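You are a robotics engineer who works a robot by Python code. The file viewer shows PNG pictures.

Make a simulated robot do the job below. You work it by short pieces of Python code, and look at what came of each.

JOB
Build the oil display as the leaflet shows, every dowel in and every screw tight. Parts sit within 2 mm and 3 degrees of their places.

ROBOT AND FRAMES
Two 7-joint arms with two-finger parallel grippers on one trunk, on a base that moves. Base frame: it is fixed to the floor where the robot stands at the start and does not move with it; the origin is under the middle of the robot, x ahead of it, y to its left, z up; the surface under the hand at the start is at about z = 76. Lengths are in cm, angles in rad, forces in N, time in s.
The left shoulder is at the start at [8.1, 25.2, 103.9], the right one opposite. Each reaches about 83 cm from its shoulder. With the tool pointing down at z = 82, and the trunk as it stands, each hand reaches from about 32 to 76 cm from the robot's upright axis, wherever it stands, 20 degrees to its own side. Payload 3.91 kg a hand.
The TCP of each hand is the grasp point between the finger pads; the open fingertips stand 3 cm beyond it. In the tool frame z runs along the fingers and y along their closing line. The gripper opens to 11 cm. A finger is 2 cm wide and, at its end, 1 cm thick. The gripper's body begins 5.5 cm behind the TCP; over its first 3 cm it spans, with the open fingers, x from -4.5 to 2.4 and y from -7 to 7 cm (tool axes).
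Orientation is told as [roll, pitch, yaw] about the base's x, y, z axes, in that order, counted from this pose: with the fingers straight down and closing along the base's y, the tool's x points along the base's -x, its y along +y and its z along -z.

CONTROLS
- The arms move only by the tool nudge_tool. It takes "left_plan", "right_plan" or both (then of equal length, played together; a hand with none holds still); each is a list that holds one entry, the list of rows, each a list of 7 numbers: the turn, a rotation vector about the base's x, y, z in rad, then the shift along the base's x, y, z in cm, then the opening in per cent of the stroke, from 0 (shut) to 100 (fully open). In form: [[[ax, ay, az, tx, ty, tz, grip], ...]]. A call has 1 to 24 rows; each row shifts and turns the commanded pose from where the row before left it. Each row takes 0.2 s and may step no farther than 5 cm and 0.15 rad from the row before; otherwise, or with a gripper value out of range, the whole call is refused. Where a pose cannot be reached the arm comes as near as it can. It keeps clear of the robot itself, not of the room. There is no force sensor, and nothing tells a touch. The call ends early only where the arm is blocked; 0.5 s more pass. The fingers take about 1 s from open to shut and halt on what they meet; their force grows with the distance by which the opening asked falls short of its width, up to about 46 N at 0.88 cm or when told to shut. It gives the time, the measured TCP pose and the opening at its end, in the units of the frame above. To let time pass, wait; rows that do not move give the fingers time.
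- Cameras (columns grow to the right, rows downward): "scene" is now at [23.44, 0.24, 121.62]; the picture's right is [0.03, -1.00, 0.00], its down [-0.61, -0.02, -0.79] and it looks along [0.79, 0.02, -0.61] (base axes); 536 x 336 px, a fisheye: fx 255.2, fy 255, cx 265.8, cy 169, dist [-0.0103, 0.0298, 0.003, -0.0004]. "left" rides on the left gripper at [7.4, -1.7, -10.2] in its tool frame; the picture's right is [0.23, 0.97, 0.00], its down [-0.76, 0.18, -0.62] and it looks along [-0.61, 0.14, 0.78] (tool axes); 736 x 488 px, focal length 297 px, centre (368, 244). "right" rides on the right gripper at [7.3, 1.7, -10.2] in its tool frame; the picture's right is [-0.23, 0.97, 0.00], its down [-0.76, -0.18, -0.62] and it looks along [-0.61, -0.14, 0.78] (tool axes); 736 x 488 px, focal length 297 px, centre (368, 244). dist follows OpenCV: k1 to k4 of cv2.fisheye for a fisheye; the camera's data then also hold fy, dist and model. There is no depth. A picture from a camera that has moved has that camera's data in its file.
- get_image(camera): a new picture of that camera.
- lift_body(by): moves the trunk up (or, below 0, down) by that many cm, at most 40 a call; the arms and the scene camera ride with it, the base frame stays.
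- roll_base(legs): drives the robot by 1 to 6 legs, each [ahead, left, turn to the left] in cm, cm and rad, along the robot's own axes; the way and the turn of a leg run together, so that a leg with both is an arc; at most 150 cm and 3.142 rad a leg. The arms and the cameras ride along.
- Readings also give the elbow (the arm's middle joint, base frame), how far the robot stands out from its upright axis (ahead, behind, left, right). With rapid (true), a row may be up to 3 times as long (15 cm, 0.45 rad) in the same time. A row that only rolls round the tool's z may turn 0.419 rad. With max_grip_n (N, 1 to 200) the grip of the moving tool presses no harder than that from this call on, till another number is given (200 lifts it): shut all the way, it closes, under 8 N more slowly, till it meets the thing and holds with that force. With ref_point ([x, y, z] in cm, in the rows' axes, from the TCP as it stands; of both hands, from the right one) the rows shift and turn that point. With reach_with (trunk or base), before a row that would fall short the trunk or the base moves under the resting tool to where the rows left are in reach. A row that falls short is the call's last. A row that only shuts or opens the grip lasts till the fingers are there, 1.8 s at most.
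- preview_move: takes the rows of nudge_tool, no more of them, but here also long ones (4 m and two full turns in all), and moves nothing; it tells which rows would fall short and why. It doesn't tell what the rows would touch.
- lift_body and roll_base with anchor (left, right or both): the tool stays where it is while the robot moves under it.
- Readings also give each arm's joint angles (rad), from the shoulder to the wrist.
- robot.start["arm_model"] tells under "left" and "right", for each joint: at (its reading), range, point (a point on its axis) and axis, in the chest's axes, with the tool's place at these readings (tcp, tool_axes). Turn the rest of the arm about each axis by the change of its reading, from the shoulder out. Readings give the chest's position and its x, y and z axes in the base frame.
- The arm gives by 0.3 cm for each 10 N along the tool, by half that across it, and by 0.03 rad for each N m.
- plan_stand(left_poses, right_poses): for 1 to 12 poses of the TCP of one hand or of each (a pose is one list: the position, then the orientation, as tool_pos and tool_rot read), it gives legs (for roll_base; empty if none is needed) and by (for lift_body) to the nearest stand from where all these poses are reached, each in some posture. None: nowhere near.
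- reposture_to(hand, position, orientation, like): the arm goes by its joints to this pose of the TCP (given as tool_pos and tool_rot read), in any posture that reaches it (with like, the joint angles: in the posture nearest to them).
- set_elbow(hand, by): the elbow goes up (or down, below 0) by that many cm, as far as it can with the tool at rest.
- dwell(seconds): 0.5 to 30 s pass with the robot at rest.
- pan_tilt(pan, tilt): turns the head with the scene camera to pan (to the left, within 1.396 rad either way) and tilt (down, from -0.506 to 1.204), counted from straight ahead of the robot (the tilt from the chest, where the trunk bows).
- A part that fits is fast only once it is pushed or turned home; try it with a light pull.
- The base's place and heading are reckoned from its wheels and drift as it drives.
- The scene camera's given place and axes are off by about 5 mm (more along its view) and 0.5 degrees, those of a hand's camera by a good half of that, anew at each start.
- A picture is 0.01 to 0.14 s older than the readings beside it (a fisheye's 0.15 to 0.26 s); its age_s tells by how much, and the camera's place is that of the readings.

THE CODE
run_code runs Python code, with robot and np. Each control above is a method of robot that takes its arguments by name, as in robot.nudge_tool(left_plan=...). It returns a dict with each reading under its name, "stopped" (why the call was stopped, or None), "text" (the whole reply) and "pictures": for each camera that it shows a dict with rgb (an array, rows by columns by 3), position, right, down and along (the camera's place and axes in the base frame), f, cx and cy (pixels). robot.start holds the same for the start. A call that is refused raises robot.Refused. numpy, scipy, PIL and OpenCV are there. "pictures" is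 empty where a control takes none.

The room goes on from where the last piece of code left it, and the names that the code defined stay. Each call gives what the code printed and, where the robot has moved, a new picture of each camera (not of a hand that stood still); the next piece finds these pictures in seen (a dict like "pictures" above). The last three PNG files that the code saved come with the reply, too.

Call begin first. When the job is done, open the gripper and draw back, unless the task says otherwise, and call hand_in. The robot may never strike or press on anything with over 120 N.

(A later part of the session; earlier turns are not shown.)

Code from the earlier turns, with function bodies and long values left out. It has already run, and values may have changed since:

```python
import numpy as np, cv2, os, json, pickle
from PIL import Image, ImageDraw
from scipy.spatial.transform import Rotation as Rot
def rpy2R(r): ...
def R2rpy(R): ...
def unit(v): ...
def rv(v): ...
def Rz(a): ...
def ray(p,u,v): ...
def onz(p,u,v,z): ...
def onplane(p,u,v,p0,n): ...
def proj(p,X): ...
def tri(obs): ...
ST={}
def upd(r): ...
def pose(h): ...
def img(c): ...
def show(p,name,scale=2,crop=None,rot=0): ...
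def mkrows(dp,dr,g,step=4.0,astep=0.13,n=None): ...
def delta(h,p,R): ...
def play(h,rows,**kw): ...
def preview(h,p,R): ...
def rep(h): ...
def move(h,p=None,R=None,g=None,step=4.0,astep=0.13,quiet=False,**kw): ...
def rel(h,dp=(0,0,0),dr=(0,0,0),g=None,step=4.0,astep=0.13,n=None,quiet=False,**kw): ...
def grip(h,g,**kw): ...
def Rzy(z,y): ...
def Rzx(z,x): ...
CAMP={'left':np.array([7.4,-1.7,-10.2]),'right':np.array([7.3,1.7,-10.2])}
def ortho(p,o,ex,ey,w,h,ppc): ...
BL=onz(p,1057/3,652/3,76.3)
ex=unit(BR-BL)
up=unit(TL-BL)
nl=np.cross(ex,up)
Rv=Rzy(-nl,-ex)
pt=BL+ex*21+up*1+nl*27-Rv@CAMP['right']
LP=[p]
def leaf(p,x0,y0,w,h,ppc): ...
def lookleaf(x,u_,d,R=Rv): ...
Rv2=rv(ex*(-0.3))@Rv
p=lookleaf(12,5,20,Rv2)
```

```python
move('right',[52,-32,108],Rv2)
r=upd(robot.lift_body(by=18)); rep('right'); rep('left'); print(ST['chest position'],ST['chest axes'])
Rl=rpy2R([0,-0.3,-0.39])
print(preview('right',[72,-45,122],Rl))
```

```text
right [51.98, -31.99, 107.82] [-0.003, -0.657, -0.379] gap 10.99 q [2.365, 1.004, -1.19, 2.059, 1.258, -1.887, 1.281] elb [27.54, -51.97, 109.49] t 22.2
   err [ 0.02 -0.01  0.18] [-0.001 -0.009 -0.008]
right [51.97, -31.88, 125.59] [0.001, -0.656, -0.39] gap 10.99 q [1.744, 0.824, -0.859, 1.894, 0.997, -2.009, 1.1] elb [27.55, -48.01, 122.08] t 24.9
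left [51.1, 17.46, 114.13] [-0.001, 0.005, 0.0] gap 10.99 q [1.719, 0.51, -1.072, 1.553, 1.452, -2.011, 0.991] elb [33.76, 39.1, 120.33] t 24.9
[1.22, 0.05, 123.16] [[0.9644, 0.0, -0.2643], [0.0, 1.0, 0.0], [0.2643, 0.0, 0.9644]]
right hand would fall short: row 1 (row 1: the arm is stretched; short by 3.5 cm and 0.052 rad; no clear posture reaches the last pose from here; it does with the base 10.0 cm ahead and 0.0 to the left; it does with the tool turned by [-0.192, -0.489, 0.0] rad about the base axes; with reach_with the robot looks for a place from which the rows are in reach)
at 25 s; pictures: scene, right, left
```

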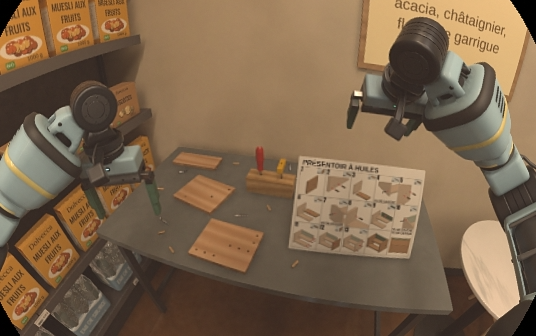

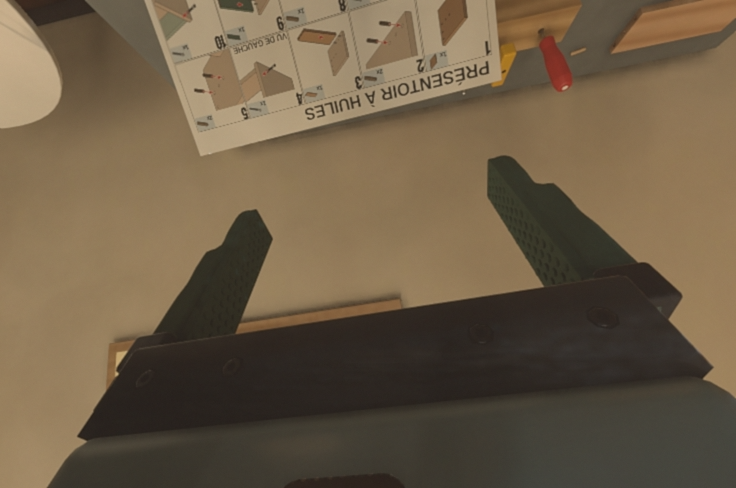

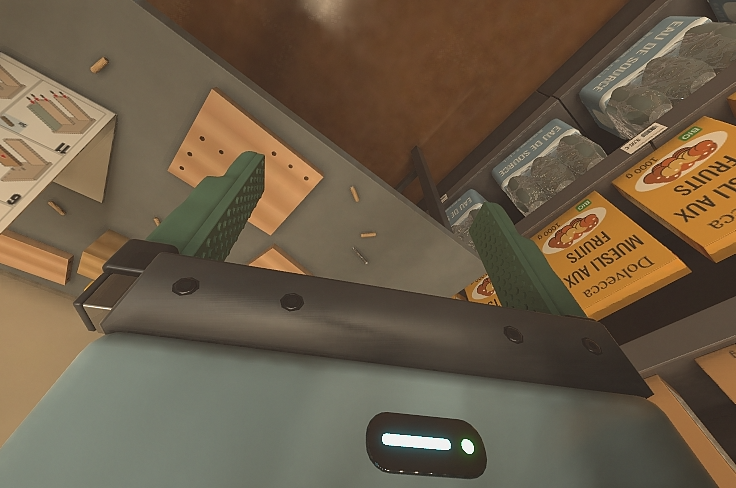

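```python
p=img('scene'); P0=p
im=ortho(p,[150,70,76],[0,-1,0],[-1,0,0],160,140,8)
I=Image.fromarray(im); d=ImageDraw.Draw(I)
for x in range(20,150,10): d.line([(0,(150-x)*8),(20,(150-x)*8)],fill='yellow'); d.text((22,(150-x)*8-5),str(x),fill='yellow')
for y in range(-80,70,10): d.line([((70-y)*8,0),((70-y)*8,20)],fill='yellow'); d.text(((70-y)*8-5,22),str(y),fill='yellow')
I.save('a.png')
robot.pan_tilt(pan=0,tilt=1.2); show(img('scene'),'b'); robot.pan_tilt(pan=-0.2,tilt=0.75)
```

```text
at 28 s; pictures: scene, a.png, b.png
```

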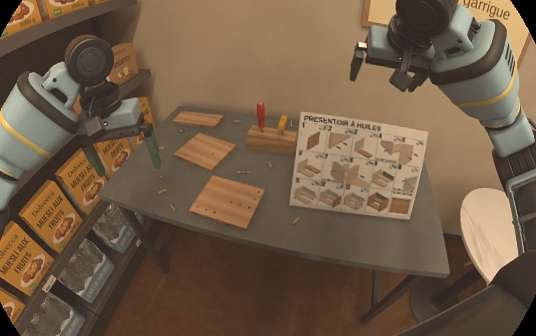

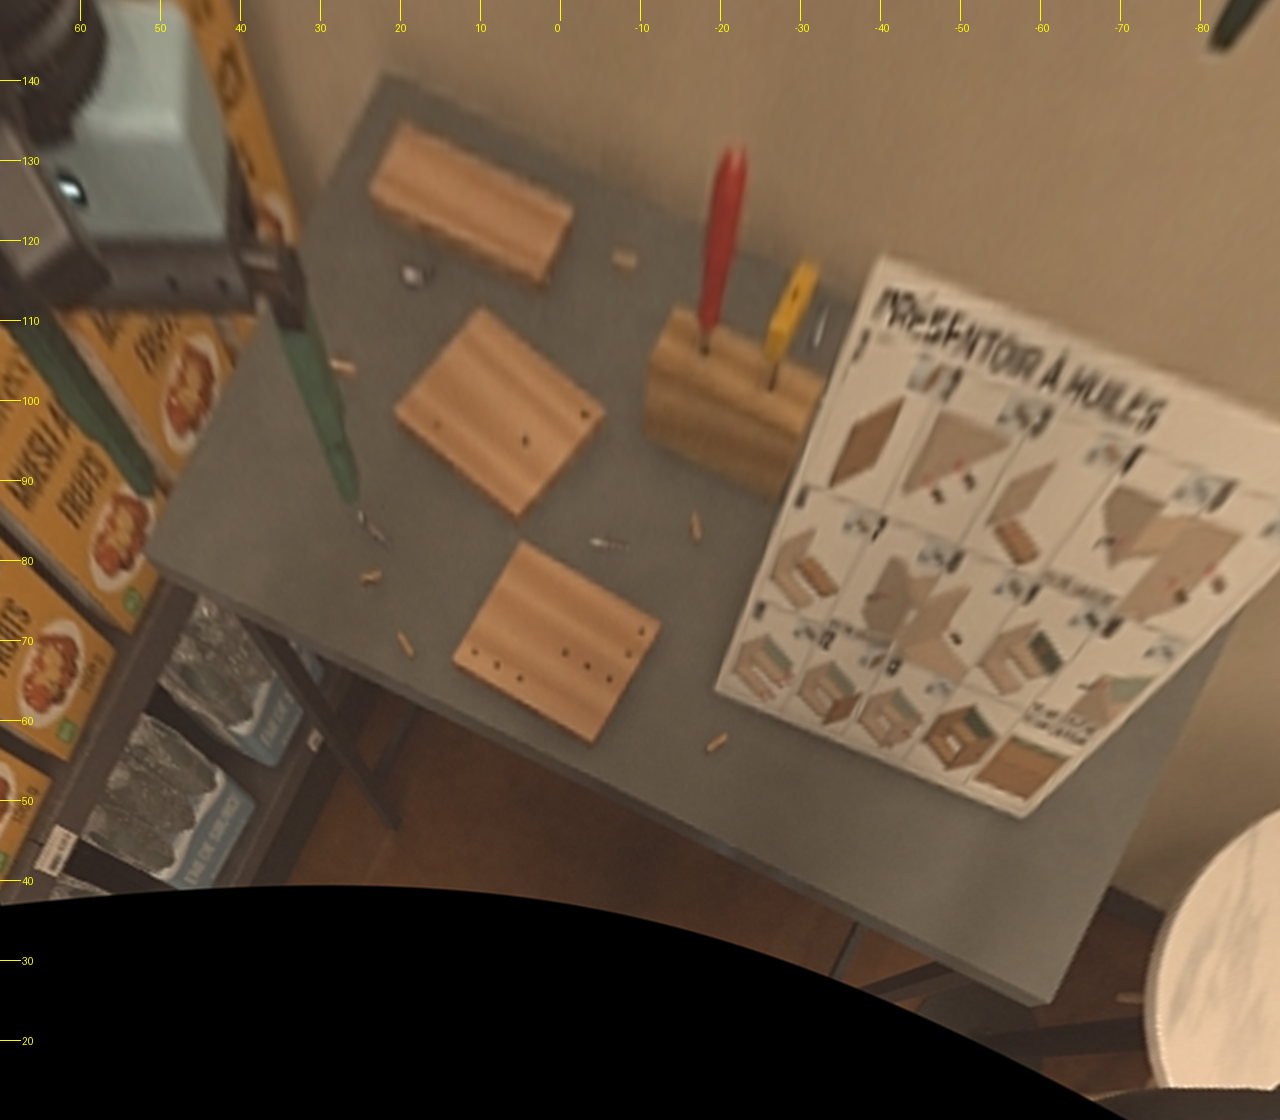

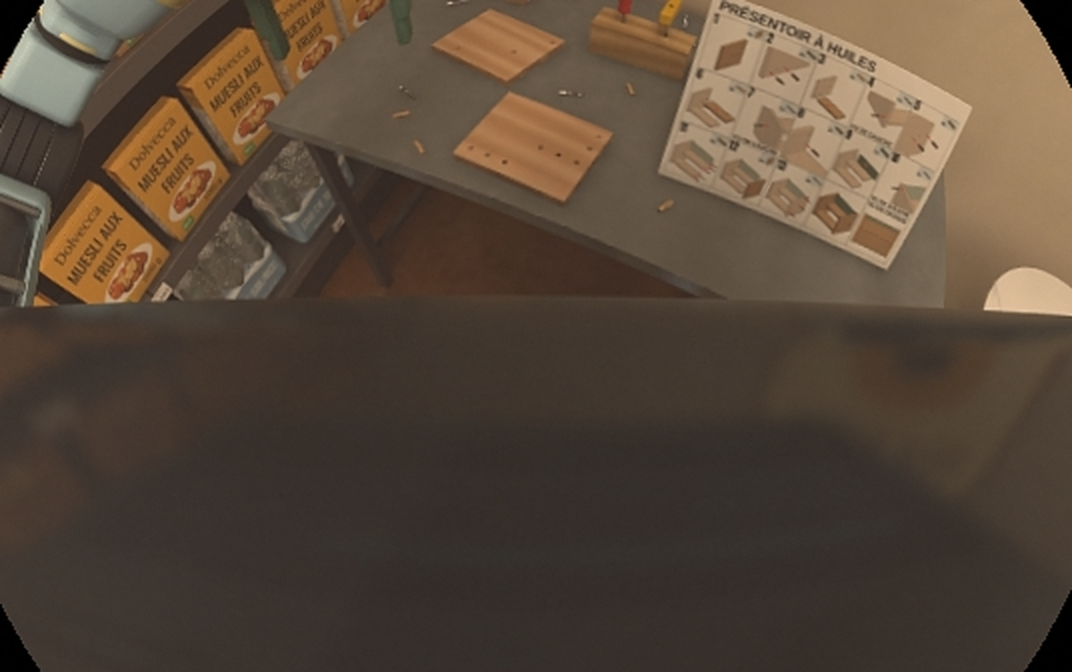

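```python
h3=r'''
AM=robot.start['arm_model']
def fk_chest(h,q):
    m=AM[h]; R=np.eye(3); t=np.zeros(3); pts=[];axs=[]
    for i in range(7):
        a=unit(m['axis'][i]); p=np.array(m['point'][i])
        pts.append(R@p+t); axs.append(R@a)
        Ri=rv(a*(q[i]-m['at'][i])); ti=p-Ri@p
        t=R@ti+t; R=R@Ri
    return R@np.array(m['tcp'])+t, R@np.array(m['tool_axes']).T, np.array(pts), np.array(axs)
def chest(): return np.array(ST['chest position']), np.array(ST['chest axes']).T
def fk(h,q,ch=None):
    c,Rc=ch or chest(); p,R,pts,axs=fk_chest(h,q)
    return c+Rc@p, Rc@R, c+pts@Rc.T, axs@Rc.T
from scipy.optimize import least_squares
def ik(h,p,R,q0=None,ch=None,margin=0.03,wreg=0.02):
    rg=np.array(AM[h]['range']); lo=rg[:,0]+margin; hi=rg[:,1]-margin
    q0=np.clip(np.array(ST[h+'_joint angles'] if q0 is None else q0,float),lo+1e-4,hi-1e-4)
    def f(q):
        pp,RR,_,_=fk(h,q,ch)
        return np.r_[pp-p,20*Rot.from_matrix(RR@R.T).as_rotvec(),wreg*(q-q0)]
    r=least_squares(f,q0,bounds=(lo,hi),max_nfev=60)
    return r.x,np.linalg.norm(r.fun[:6])
# table frame
TA=np.radians(-26.4); TO=np.array([52.5,-4.5,0]); RT=Rz(TA)
def T(x,y=None,z=None):
    v=np.array(x if y is None else [x,y,z],float); return TO+v@RT.T
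def Ti(p): return (np.array(p,float)-TO)@RT
EX,EY,EZ=RT[:,0],RT[:,1],RT[:,2]
def Rt(roll=0,pitch=0,yaw=0): return RT@rpy2R([roll,pitch,yaw])
def top(p,name,x0,x1,y0,y1,z=76,ppc=10,tick=5):
    im=ortho(p,T(x1,y1,z),-EY,-EX,y1-y0,x1-x0,ppc)
    I=Image.fromarray(im); d=ImageDraw.Draw(I)
    for x in np.arange(np.ceil(x0/tick)*tick,x1,tick): d.line([(0,(x1-x)*ppc),(12,(x1-x)*ppc)],fill='yellow'); d.text((14,(x1-x)*ppc-5),'%g'%x,fill='yellow')
    for y in np.arange(np.ceil(y0/tick)*tick,y1,tick): d.line([((y1-y)*ppc,0),((y1-y)*ppc,12)],fill='yellow'); d.text(((y1-y)*ppc-5,14),'%g'%y,fill='yellow')
    if name: I.save(name+'.png')
    return I
'''
open('h3.py','w').write(h3); exec(h3)
upd(robot.dwell(seconds=0.5))
for h in ('left','right'):
    pp,RR,pts,_=fk(h,ST[h+'_joint angles']); print(pp-pose(h)[0],R2rpy(RR),pts)
rel('left',dr=[0,0,-1.5],astep=0.4); rel('left',dr=[0,0,-1.5],astep=0.4)
p=img('left'); PB=p
```

```text
[-0.022 -0.024  0.003] [0.    0.003 0.001] [[  3.149  18.22  122.613]
 [  3.149  25.22  122.613]
 [ 11.795  30.106 121.599]
 [ 33.431  39.199 120.51 ]
 [ 40.856  33.244 124.374]
 [ 51.178  17.402 133.256]
 [ 51.162  17.403 127.759]]
[ 0.139 -0.025  0.046] [ 0.003 -0.658 -0.39 ] [[  3.149 -18.18  122.613]
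 [  3.149 -25.18  122.613]
 [  9.902 -32.505 122.003]
 [ 27.504 -48.059 122.364]
 [ 33.606 -42.569 128.549]
 [ 41.246 -27.516 140.845]
 [ 44.364 -28.78  136.491]]
left [51.17, 17.45, 114.29] [-0.003, -0.001, -1.501] gap 10.99 q [1.92, 0.574, -1.375, 1.553, 1.644, -1.813, -0.506] elb [32.26, 40.61, 125.64] t 29.3
left [51.14, 17.43, 114.3] [-0.001, -0.001, -3.001] gap 10.99 q [1.943, 0.576, -1.403, 1.557, 1.658, -1.799, -2.002] elb [32.49, 40.92, 126.3] t 30.6
at 31 s; pictures: scene, left
```

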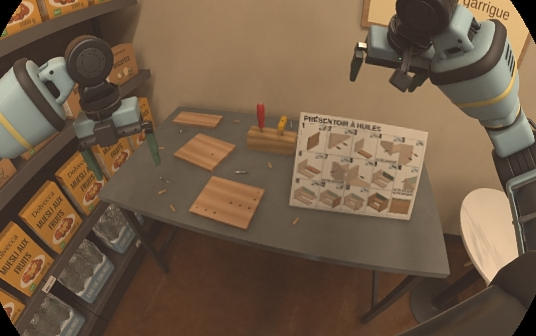

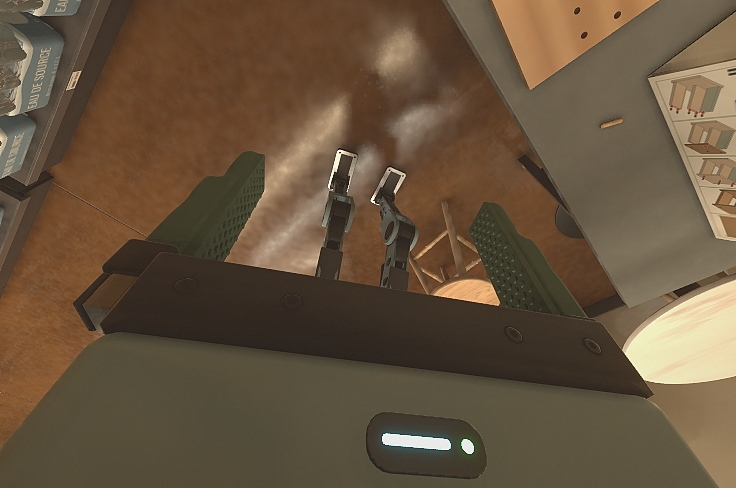

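```python
rel('left',dr=[0,0,1.5],astep=0.4,quiet=True); rel('left',dr=[0,0,1.5],astep=0.4,quiet=True)
move('left',[50,20,116],rpy2R([0,-0.2,0]))
move('right',[50,-22,118],rpy2R([0,-0.2,0]))
def base(): 
    b=ST['robot x, y, heading']; return Ti([b[0],b[1],0])[:2], b[2]-TA
print(base())
r=upd(robot.roll_base(legs=[[0,0,-0.465],[22,19,0]])); print(r['text']); print(base())
robot.pan_tilt(pan=0,tilt=0.75)
```

```text
left [50.0, 19.97, 116.03] [-0.003, -0.205, 0.002] gap 10.99 q [2.04, 0.73, -1.484, 1.782, 1.592, -1.651, 1.054] elb [29.19, 45.37, 128.61] t 34.1
   err [ 0.    0.03 -0.03] [ 0.003  0.005 -0.001]
right [50.0, -21.96, 117.91] [-0.001, -0.204, 0.002] gap 10.99 q [1.901, 0.735, -1.244, 1.759, 1.515, -1.819, 0.998] elb [29.67, -45.31, 125.58] t 35.6
   err [ 0.   -0.04  0.09] [ 0.001  0.004 -0.002]
(array([-48.771, -19.421]), np.float64(0.464766922526503))
time: 39.8
left_tool_pos: [81.91, 1.92, 116.06]
left_tool_rot: [-0.002, -0.204, -0.467]
left_finger_gap: 10.99
left_joint angles: [2.037, 0.728, -1.487, 1.778, 1.592, -1.651, 1.052]
left_elbow: [74.68, 33.78, 128.36]
right_tool_pos: [63.08, -35.47, 117.89]
right_tool_rot: [0.001, -0.205, -0.465]
right_finger_gap: 10.99
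right_joint angles: [1.901, 0.735, -1.244, 1.759, 1.515, -1.819, 0.997]
right_elbow: [34.3, -47.08, 125.58]
trunk travel left (down, up): [-48.1, 3.3]
robot x, y, heading: [28.61, 6.73, -0.473]
stands out: [53.2, 28.0, 51.9, 53.0]
chest position: [29.4, 6.15, 123.32]
chest axes: [[0.8623, -0.4356, -0.2582], [0.451, 0.8925, 0.0003], [0.2303, -0.1167, 0.9661]]
head pan, tilt: [-0.199, 0.752]
(array([-26.392,  -0.563]), np.float64(-0.012233077473497))
at 41 s; pictures: scene, right, left
```

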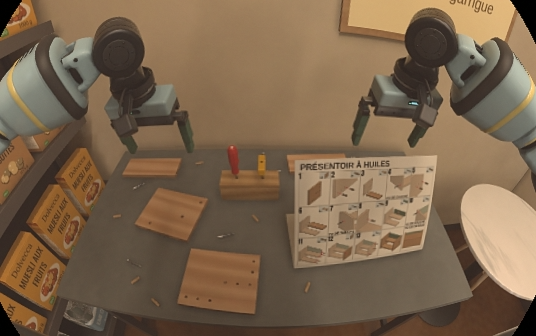

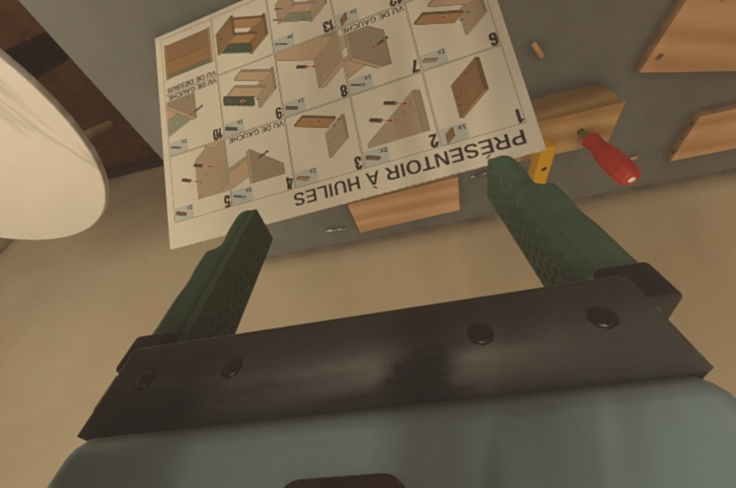

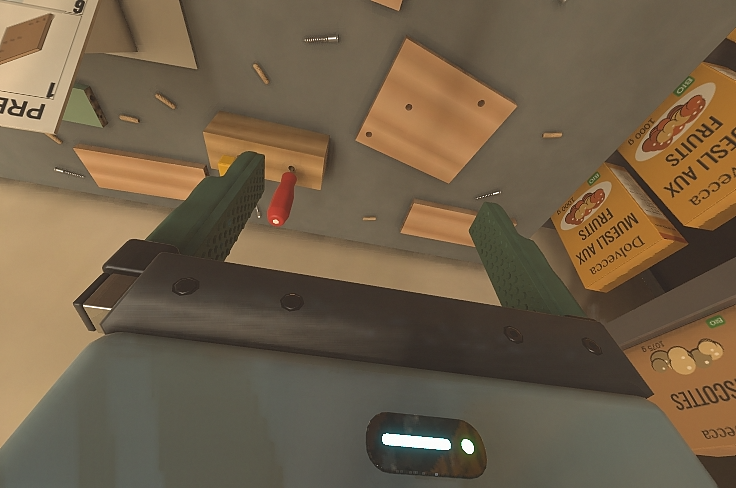

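```python
h4=r'''
def mv(h,p=None,R=None,**kw):
    kw.setdefault('quiet',True)
    r=move(h,None if p is None else T(p),R,**kw)
    return r
def tp(h):
    p,R=pose(h); return Ti(p), R2rpy(RT.T@R)
def trep(h):
    p,a=tp(h); print(h,'T',p,a,'gap',ST[h+'_finger_gap'],'q',ST[h+'_joint angles'],'elb',Ti(ST[h+'_elbow']),'t',ST['time'])
def base(): 
    b=ST['robot x, y, heading']; return Ti([b[0],b[1],0])[:2], b[2]-TA
def pv(h,p,R): return preview(h,T(p),R)
def spin(h,a):
    z=pose(h)[1][:,2]
    return rel(h,dr=-z*a,astep=0.4,quiet=True)
'''
open('h4.py','w').write(h4); exec(h4)
print(pv('right',[40,-28,116],Rt(0,-0.2,0)))
mv('right',[40,-28,116],Rt(0,-0.2,0)); trep('right')
V={}
V['r1']=img('right')
spin('right',-3.0); trep('right')
V['r2']=img('right')
top(V['r2'],'a',15,72,-65,10,ppc=16)
```

```text
every row is in reach
right T [ 40.052 -28.013 116.15 ] [ 0.001 -0.197 -0.001] gap 10.99 q [1.923, 0.393, -1.285, 0.792, 1.332, -1.672, 0.368] elb [  8.079 -36.337 126.43 ] t 42.6
right T [ 40.026 -27.825 116.11 ] [ 0.023  0.193 -2.999] gap 10.99 q [1.648, 0.066, -0.091, 0.799, 0.126, -1.986, 3.019] elb [  9.784 -28.212 119.53 ] t 45.5
at 45 s; pictures: scene, right, a.png
```

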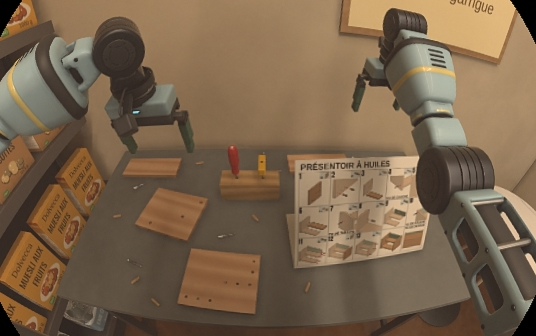

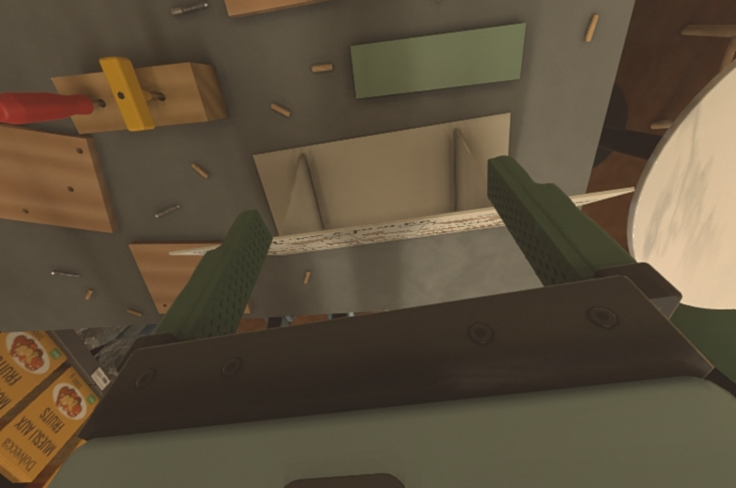

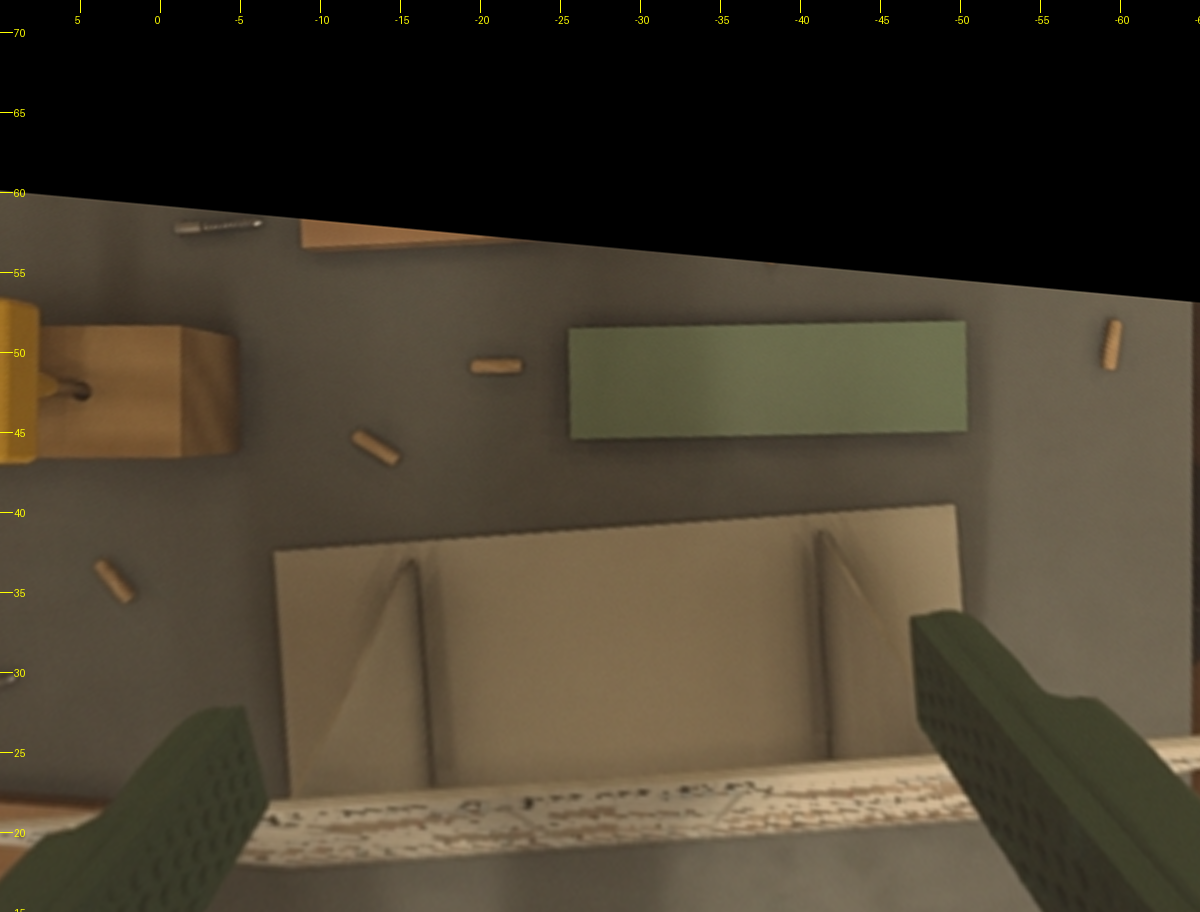

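```python
spin('right',3.0); trep('right')
print(pv('right',[44,-28,114],Rt(0,-0.2,0)))
mv('right',[44,-28,114],Rt(0,-0.2,0)); V['r3']=img('right')
top(V['r3'],'a',35,75,-68,15,ppc=16)
mv('left',[25,28,116],Rt(0,-0.05,0)); V['l1']=img('left')
top(V['l1'],'b',15,72,-15,68,ppc=16)
mv('left',[8,28,112],Rt(0,0,0)); V['l2']=img('left')
top(V['l2'],'c',-3,45,-15,68,ppc=16)
trep('left')
```

```text
right T [ 40.187 -28.013 116.12 ] [ 0.003 -0.196  0.008] gap 10.99 q [1.702, 0.227, -0.525, 0.794, 0.614, -1.915, 0.19] elb [  9.12  -32.114 120.8  ] t 47.5
right hand would fall short: row 1 (row 1: the arm is stretched; short by 0.5 cm and 0.0 rad; the last pose is in reach with the trunk moved by -5.0 cm; with reach_with the robot looks for a place from which the rows are in reach)
right [78.92, -48.63, 114.17] [0.005, -0.197, -0.464] gap 10.99 q [1.901, 0.082, -0.559, 0.22, 0.572, -1.627, 0.03] elb [48.62, -33.33, 127.42] t 48.3
   err [ 0.542 -0.514 -0.17 ] [-0.006 -0.     0.002]
left T [  7.84   27.884 111.97 ] [ 0.003 -0.006  0.001] gap 10.99 q [1.998, 1.176, -1.466, 2.279, 1.78, -1.724, 1.129] elb [ -7.984  53.823 125.74 ] t 50.9
at 51 s; pictures: scene, right, left, a.png, b.png, c.png
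```

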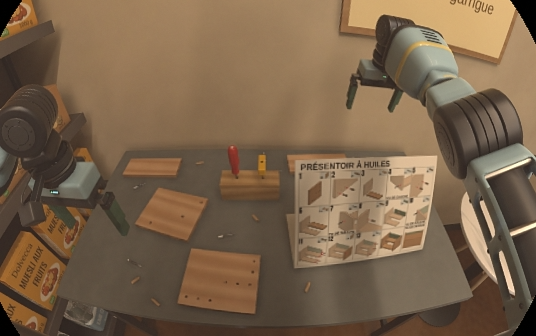

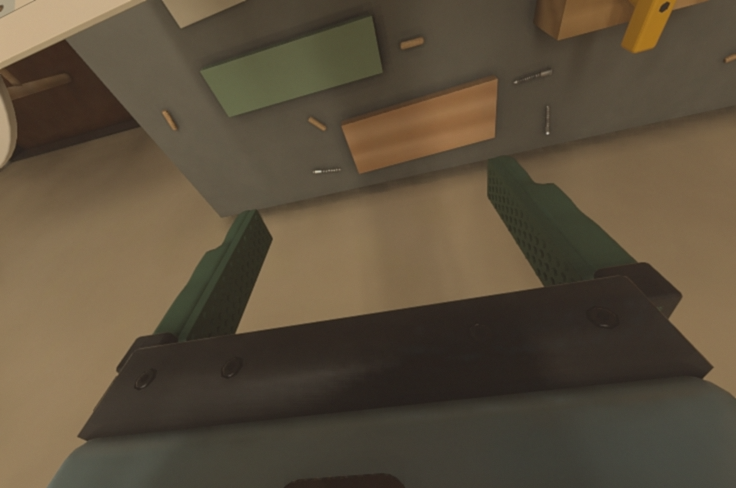

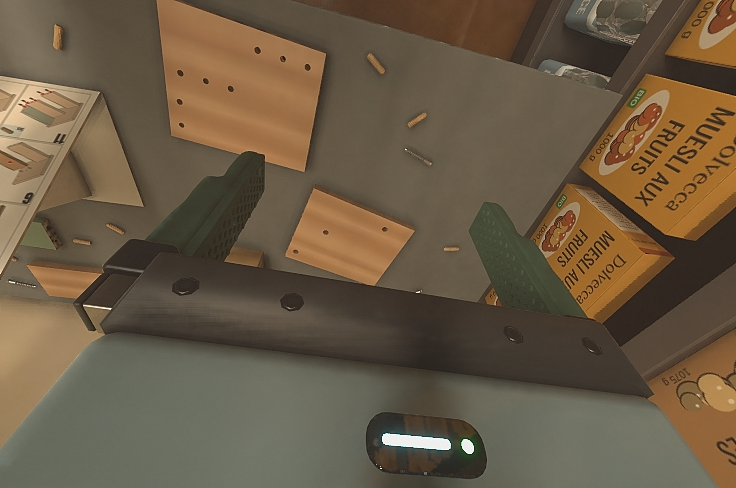

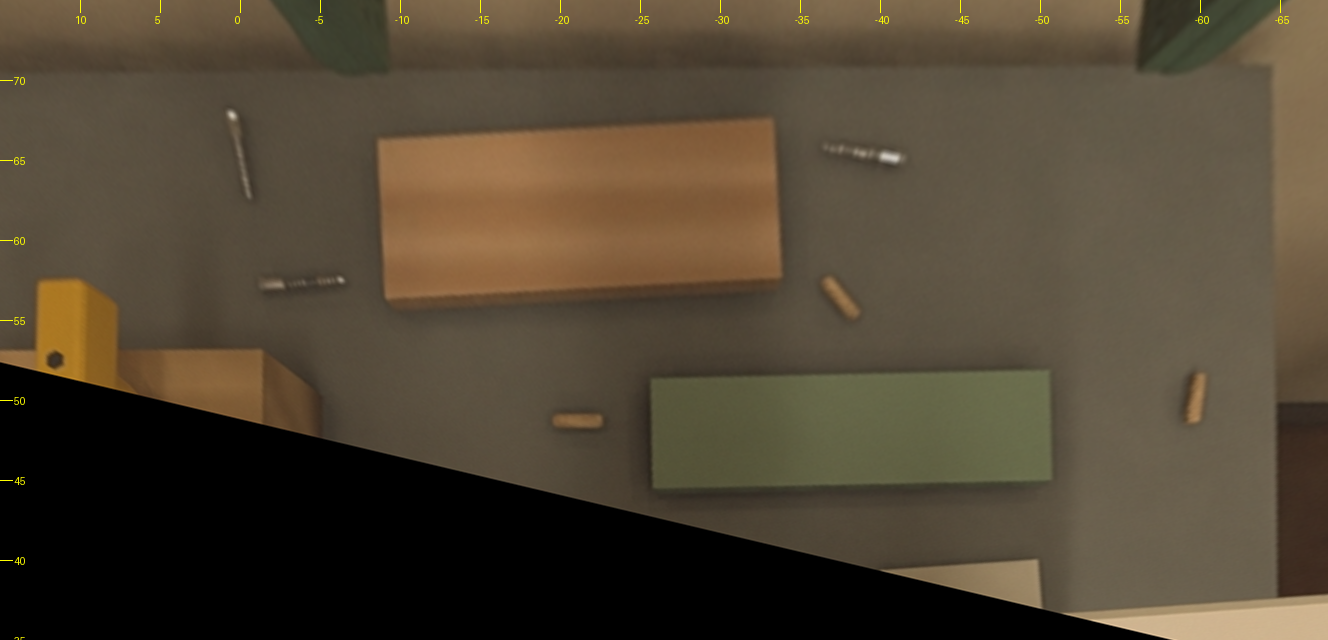

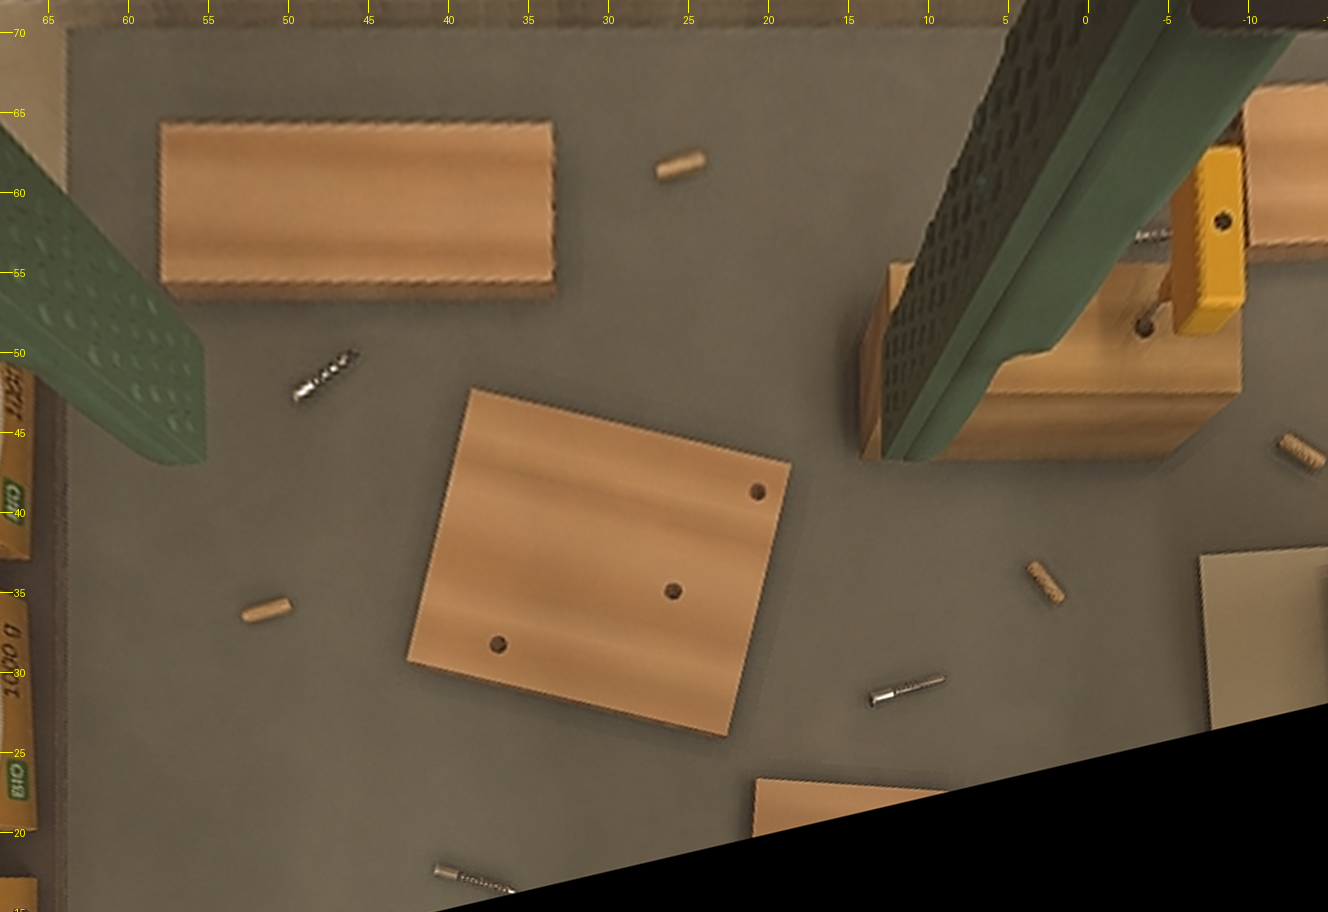

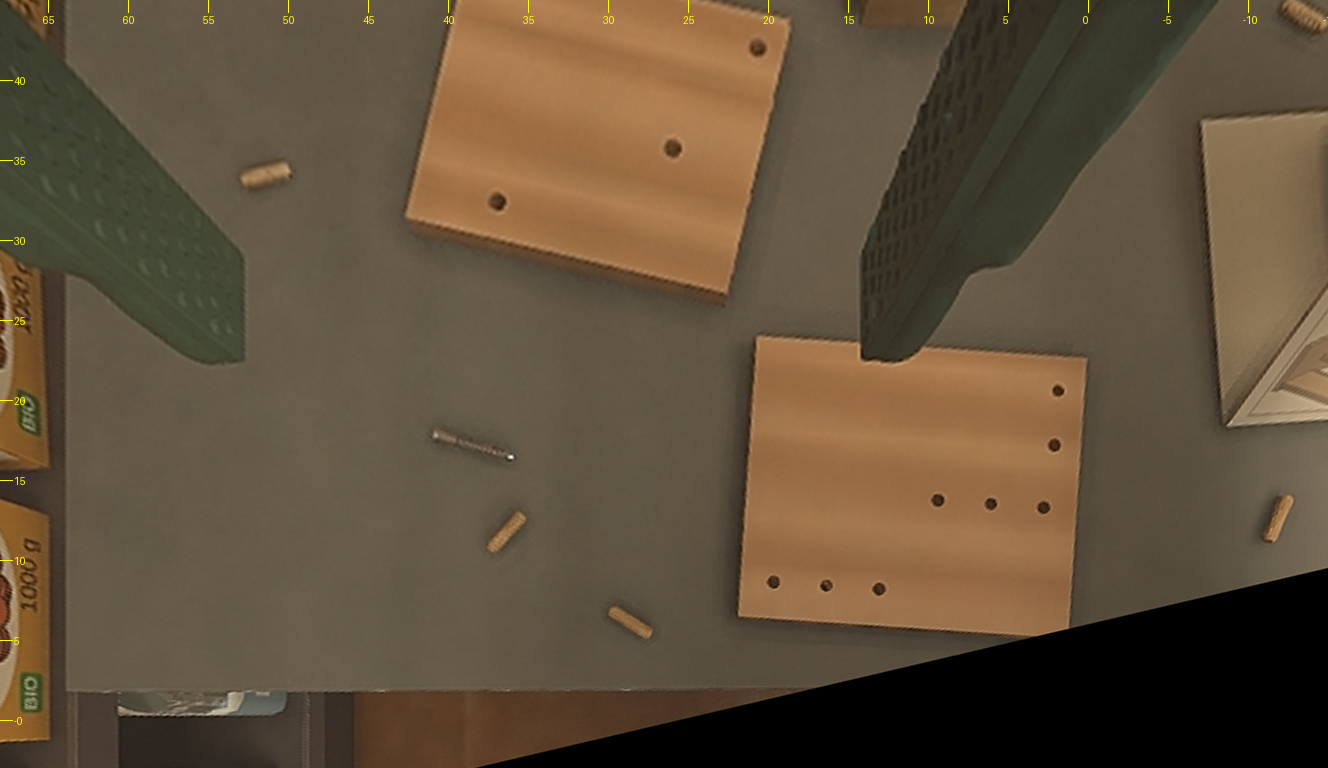

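```python
def camR(p): return np.stack([p['right'],p['down'],p['along']],1)
for k,p in list(V.items())+[('L%d'%i,p) for i,p in enumerate(LP)]:
    print(k,p['tR'].T@(p['position']-p['tp']),Rot.from_matrix(p['tR'].T@camR(p)).as_rotvec().round(4))
mv('right',[15,-25,116],Rt(0,-0.1,0))
print(pv('left',[28,20,96],Rt(0,-0.5,-0.5)))
mv('left',[28,20,96],Rt(0,-0.5,-0.5)); trep('left')
p=img('left'); V['l3']=p; show(p,'a',2,rot=180)
```

```text
r1 [  7.432   1.716 -10.251] [-0.481 -0.602  1.724]
r2 [  7.357   1.93  -10.146] [-0.479 -0.602  1.725]
r3 [  7.248   1.644 -10.198] [-0.477 -0.601  1.721]
l1 [  7.527  -1.716 -10.298] [-0.567 -0.45   1.288]
l2 [  7.471  -1.726 -10.42 ] [-0.567 -0.451  1.287]
L0 [  7.345   1.582 -10.322] [-0.479 -0.606  1.723]
L1 [  7.373   1.845 -10.349] [-0.479 -0.601  1.722]
L2 [  7.361   1.894 -10.331] [-0.48  -0.602  1.725]
L3 [  7.464   1.917 -10.317] [-0.477 -0.601  1.726]
L4 [  7.403   1.676 -10.308] [-0.478 -0.602  1.725]
L5 [  7.511   1.744 -10.203] [-0.478 -0.606  1.723]
right [54.86, -33.82, 115.82] [-0.002, -0.103, -0.465] gap 10.99 q [1.754, 0.876, -1.089, 2.037, 1.62, -1.929, 1.14] elb [29.98, -49.06, 122.2] t 53.5
   err [-0.04   0.258  0.18 ] [0.003 0.002 0.004]
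every row is in reach
left T [28.103 20.012 95.97 ] [-0.002 -0.502 -0.496] gap 10.99 q [1.641, 0.86, -1.62, 1.803, 1.14, -0.972, 0.567] elb [  0.163  47.395 117.96 ] t 55.3
at 55 s; pictures: scene, right, left, a.png
```

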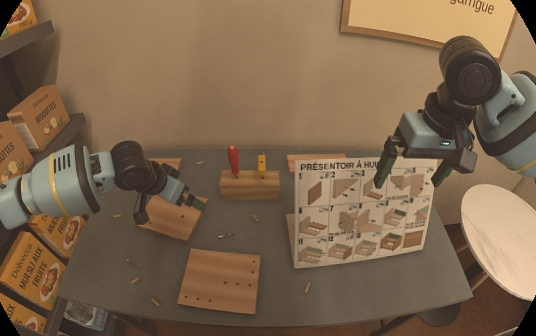

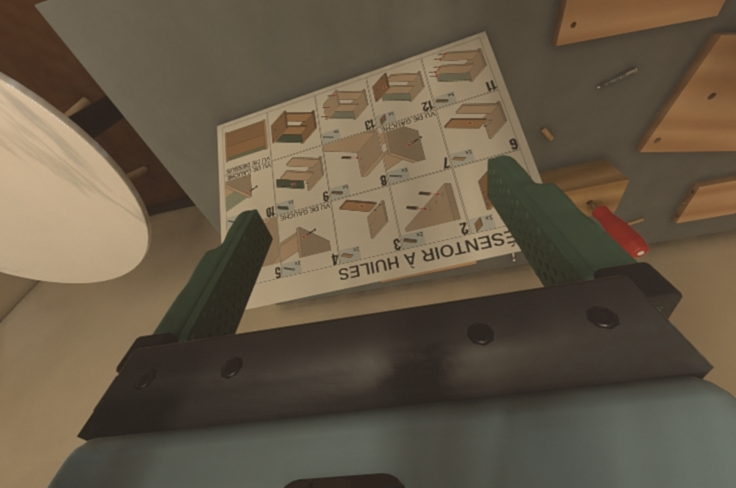

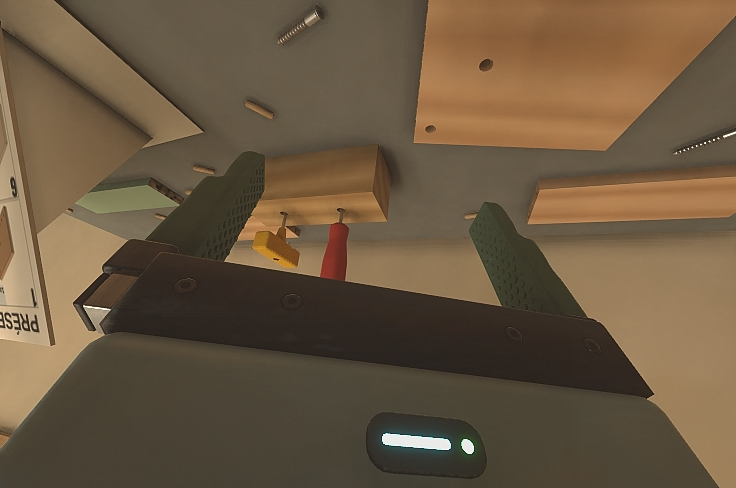

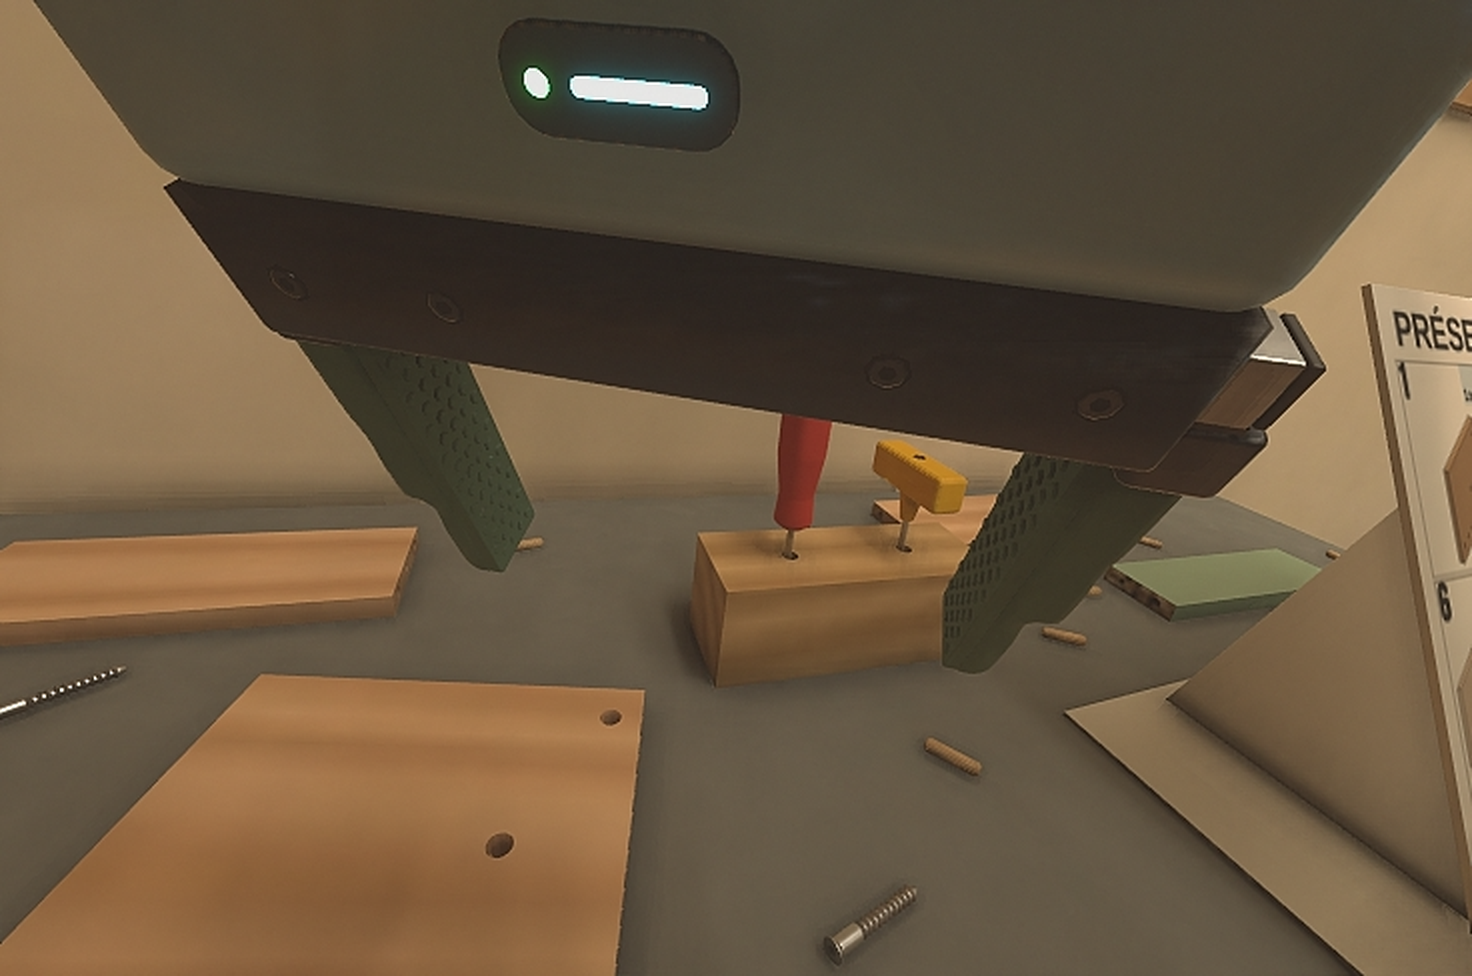

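```python
mv('left',[14,22,108],Rt(0,-0.2,0))
r=upd(robot.lift_body(by=-10)); trep('left'); trep('right'); print(Ti(ST['chest position']),ST['chest axes'])
def lookpose(h,target,dist,R,off=0.35):
    # put target on the picture's upper middle at that distance from the camera
    sg=1 if h=='left' else -1
    d=unit(np.array([-0.61,0.14*sg,0.78])-off*np.array([-0.76,0.18*sg,-0.62]))
    return np.array(target)-R@d*dist-R@CAMP[h]
CAL={'left':[],'right':[]}
tg=T(14,10,77.6)
plist=[(0,-0.2,0,26),(0,-0.5,0,24),(0,0.1,0,26),(0.3,-0.2,-0.6,25),(-0.4,-0.1,-0.6,25),(0,-0.2,-1.2,22),(0,0,-1.9,25),(0,0.1,-2.6,24),(0,-0.1,-1.0,34),(0,-0.1,0,20),(0,0.0,0.7,24),(0,0.1,1.3,26),(-0.3,-0.3,0.3,28)]
for a,b,c,dd in plist:
    R=Rt(a,b,c); pt=lookpose('left',tg,dd,R)
    t=preview('left',pt,R)
    print(Ti(pt),t[:90])
```

```text
left T [13.815 21.963 98.21 ] [-0.001 -0.201 -0.   ] gap 10.99 q [1.676, 0.918, -0.927, 2.354, 1.421, -1.918, 1.302] elb [  1.801  49.291 104.67 ] t 58.5
right T [ 15.075 -25.128 105.94 ] [ 0.    -0.099 -0.003] gap 10.99 q [1.944, 0.885, -0.962, 2.152, 1.693, -2.011, 1.246] elb [  2.811 -50.306 110.43 ] t 58.5
[-21.504  -0.806 112.58 ] [[0.7841, -0.3962, -0.4778], [0.451, 0.8925, 0.0], [0.4264, -0.2155, 0.8785]]
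[10.12   9.807 91.417] every row is in reach
[ 7.685  9.952 88.311] left hand would fall short: row 1 (row 1: joint 4 at its end (1 is at the shoulder); short
[14.376  9.807 91.947] every row is in reach
[ 9.023  8.478 89.938] every row is in reach
[15.257 15.314 89.827] every row is in reach
[13.419 11.765 87.98 ] every row is in reach
[14.123 10.732 90.97 ] every row is in reach
[13.26   9.61  90.006] every row is in reach
[10.201 14.481 98.981] every row is in reach
[14.025 10.244 86.302] every row is in reach
[13.719  9.701 90.027] every row is in reach
[14.287 10.311 91.947] every row is in reach
[ 6.725 12.421 91.975] left hand would fall short: row 1 (row 1: joint 4 at its end (1 is at the shoulder); short
at 59 s; pictures: scene, right, left
```

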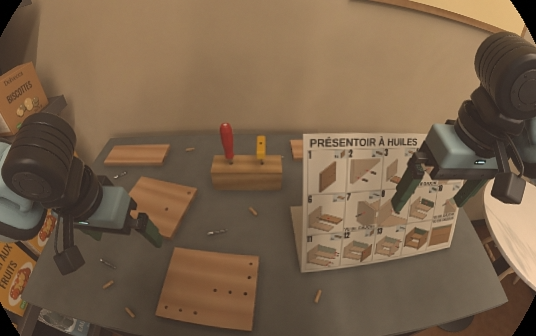

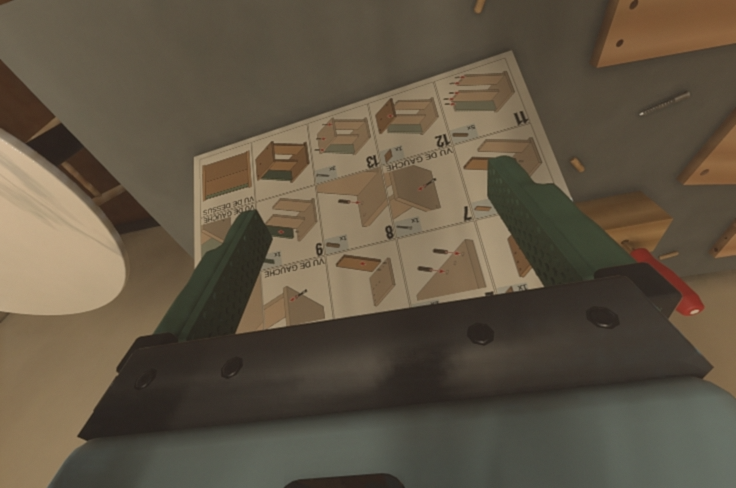

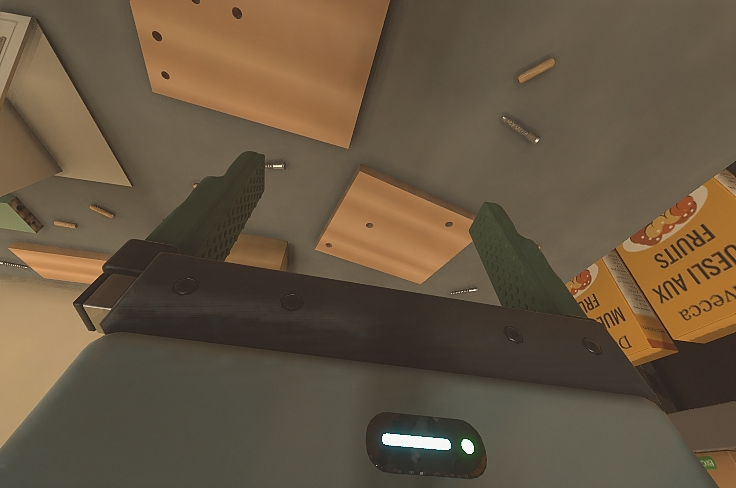

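```python
for a,b,c,dd in [(0,-0.2,0,26),(0,0.1,0,26),(0.3,-0.2,-0.6,25),(-0.4,-0.1,-0.6,25),(0,-0.2,-1.2,22),(0,0,-1.9,25),(0,0.1,-2.6,24),(0,-0.1,-1.0,34),(0,-0.4,-0.5,24),(0,-0.1,0,20),(0,0.0,0.7,24),(0,0.1,1.3,26),(0,0,0.3,30)]:
    R=Rt(a,b,c); pt=lookpose('left',tg,dd,R)
    t=preview('left',pt,R)
    if 'every row' not in t: print('skip',t[:80]); continue
    move('left',pt,R,quiet=True); robot.dwell(seconds=0.5)
    CAL['left'].append(img('left'))
trep('left')
def sheet(ims,name,cols=4,sc=0.5):
    ims=[np.array(i['rgb'] if isinstance(i,dict) else i) for i in ims]
    ims=[cv2.resize(i,None,fx=sc,fy=sc,interpolation=cv2.INTER_AREA if sc<1 else cv2.INTER_CUBIC) if sc!=1 else i for i in ims]
    H=max(i.shape[0] for i in ims); W=max(i.shape[1] for i in ims); rows=(len(ims)+cols-1)//cols
    o=np.zeros((H*rows,W*cols,3),np.uint8)
    for k,i in enumerate(ims): o[k//cols*H:k//cols*H+i.shape[0],k%cols*W:k%cols*W+i.shape[1]]=i
    Image.fromarray(o).save(name+'.png')
sheet([top(p,None,2,26,-3,24,z=77.6,ppc=12) for p in CAL['left']],'a',5,1)
```

```text
left [69.69, -0.16, 87.72] [0.003, -0.201, -1.665] gap 10.99 q [1.929, 0.775, -1.593, 2.243, 1.358, -1.347, 0.281] elb [78.0, 33.3, 107.85] t 67.5
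   err [0.061 0.232 0.26 ] [0.001 0.003 0.004]
skip left hand would fall short: row 1 (row 1: joint 4 at its end (1 is at the should
left T [11.913  8.861 95.58 ] [ 0.002 -0.005  0.297] gap 10.99 q [2.04, 0.564, -1.471, 2.169, 1.604, -1.656, 1.909] elb [ 10.172  39.446 111.96 ] t 84.4
at 85 s; pictures: scene, left, a.png
```

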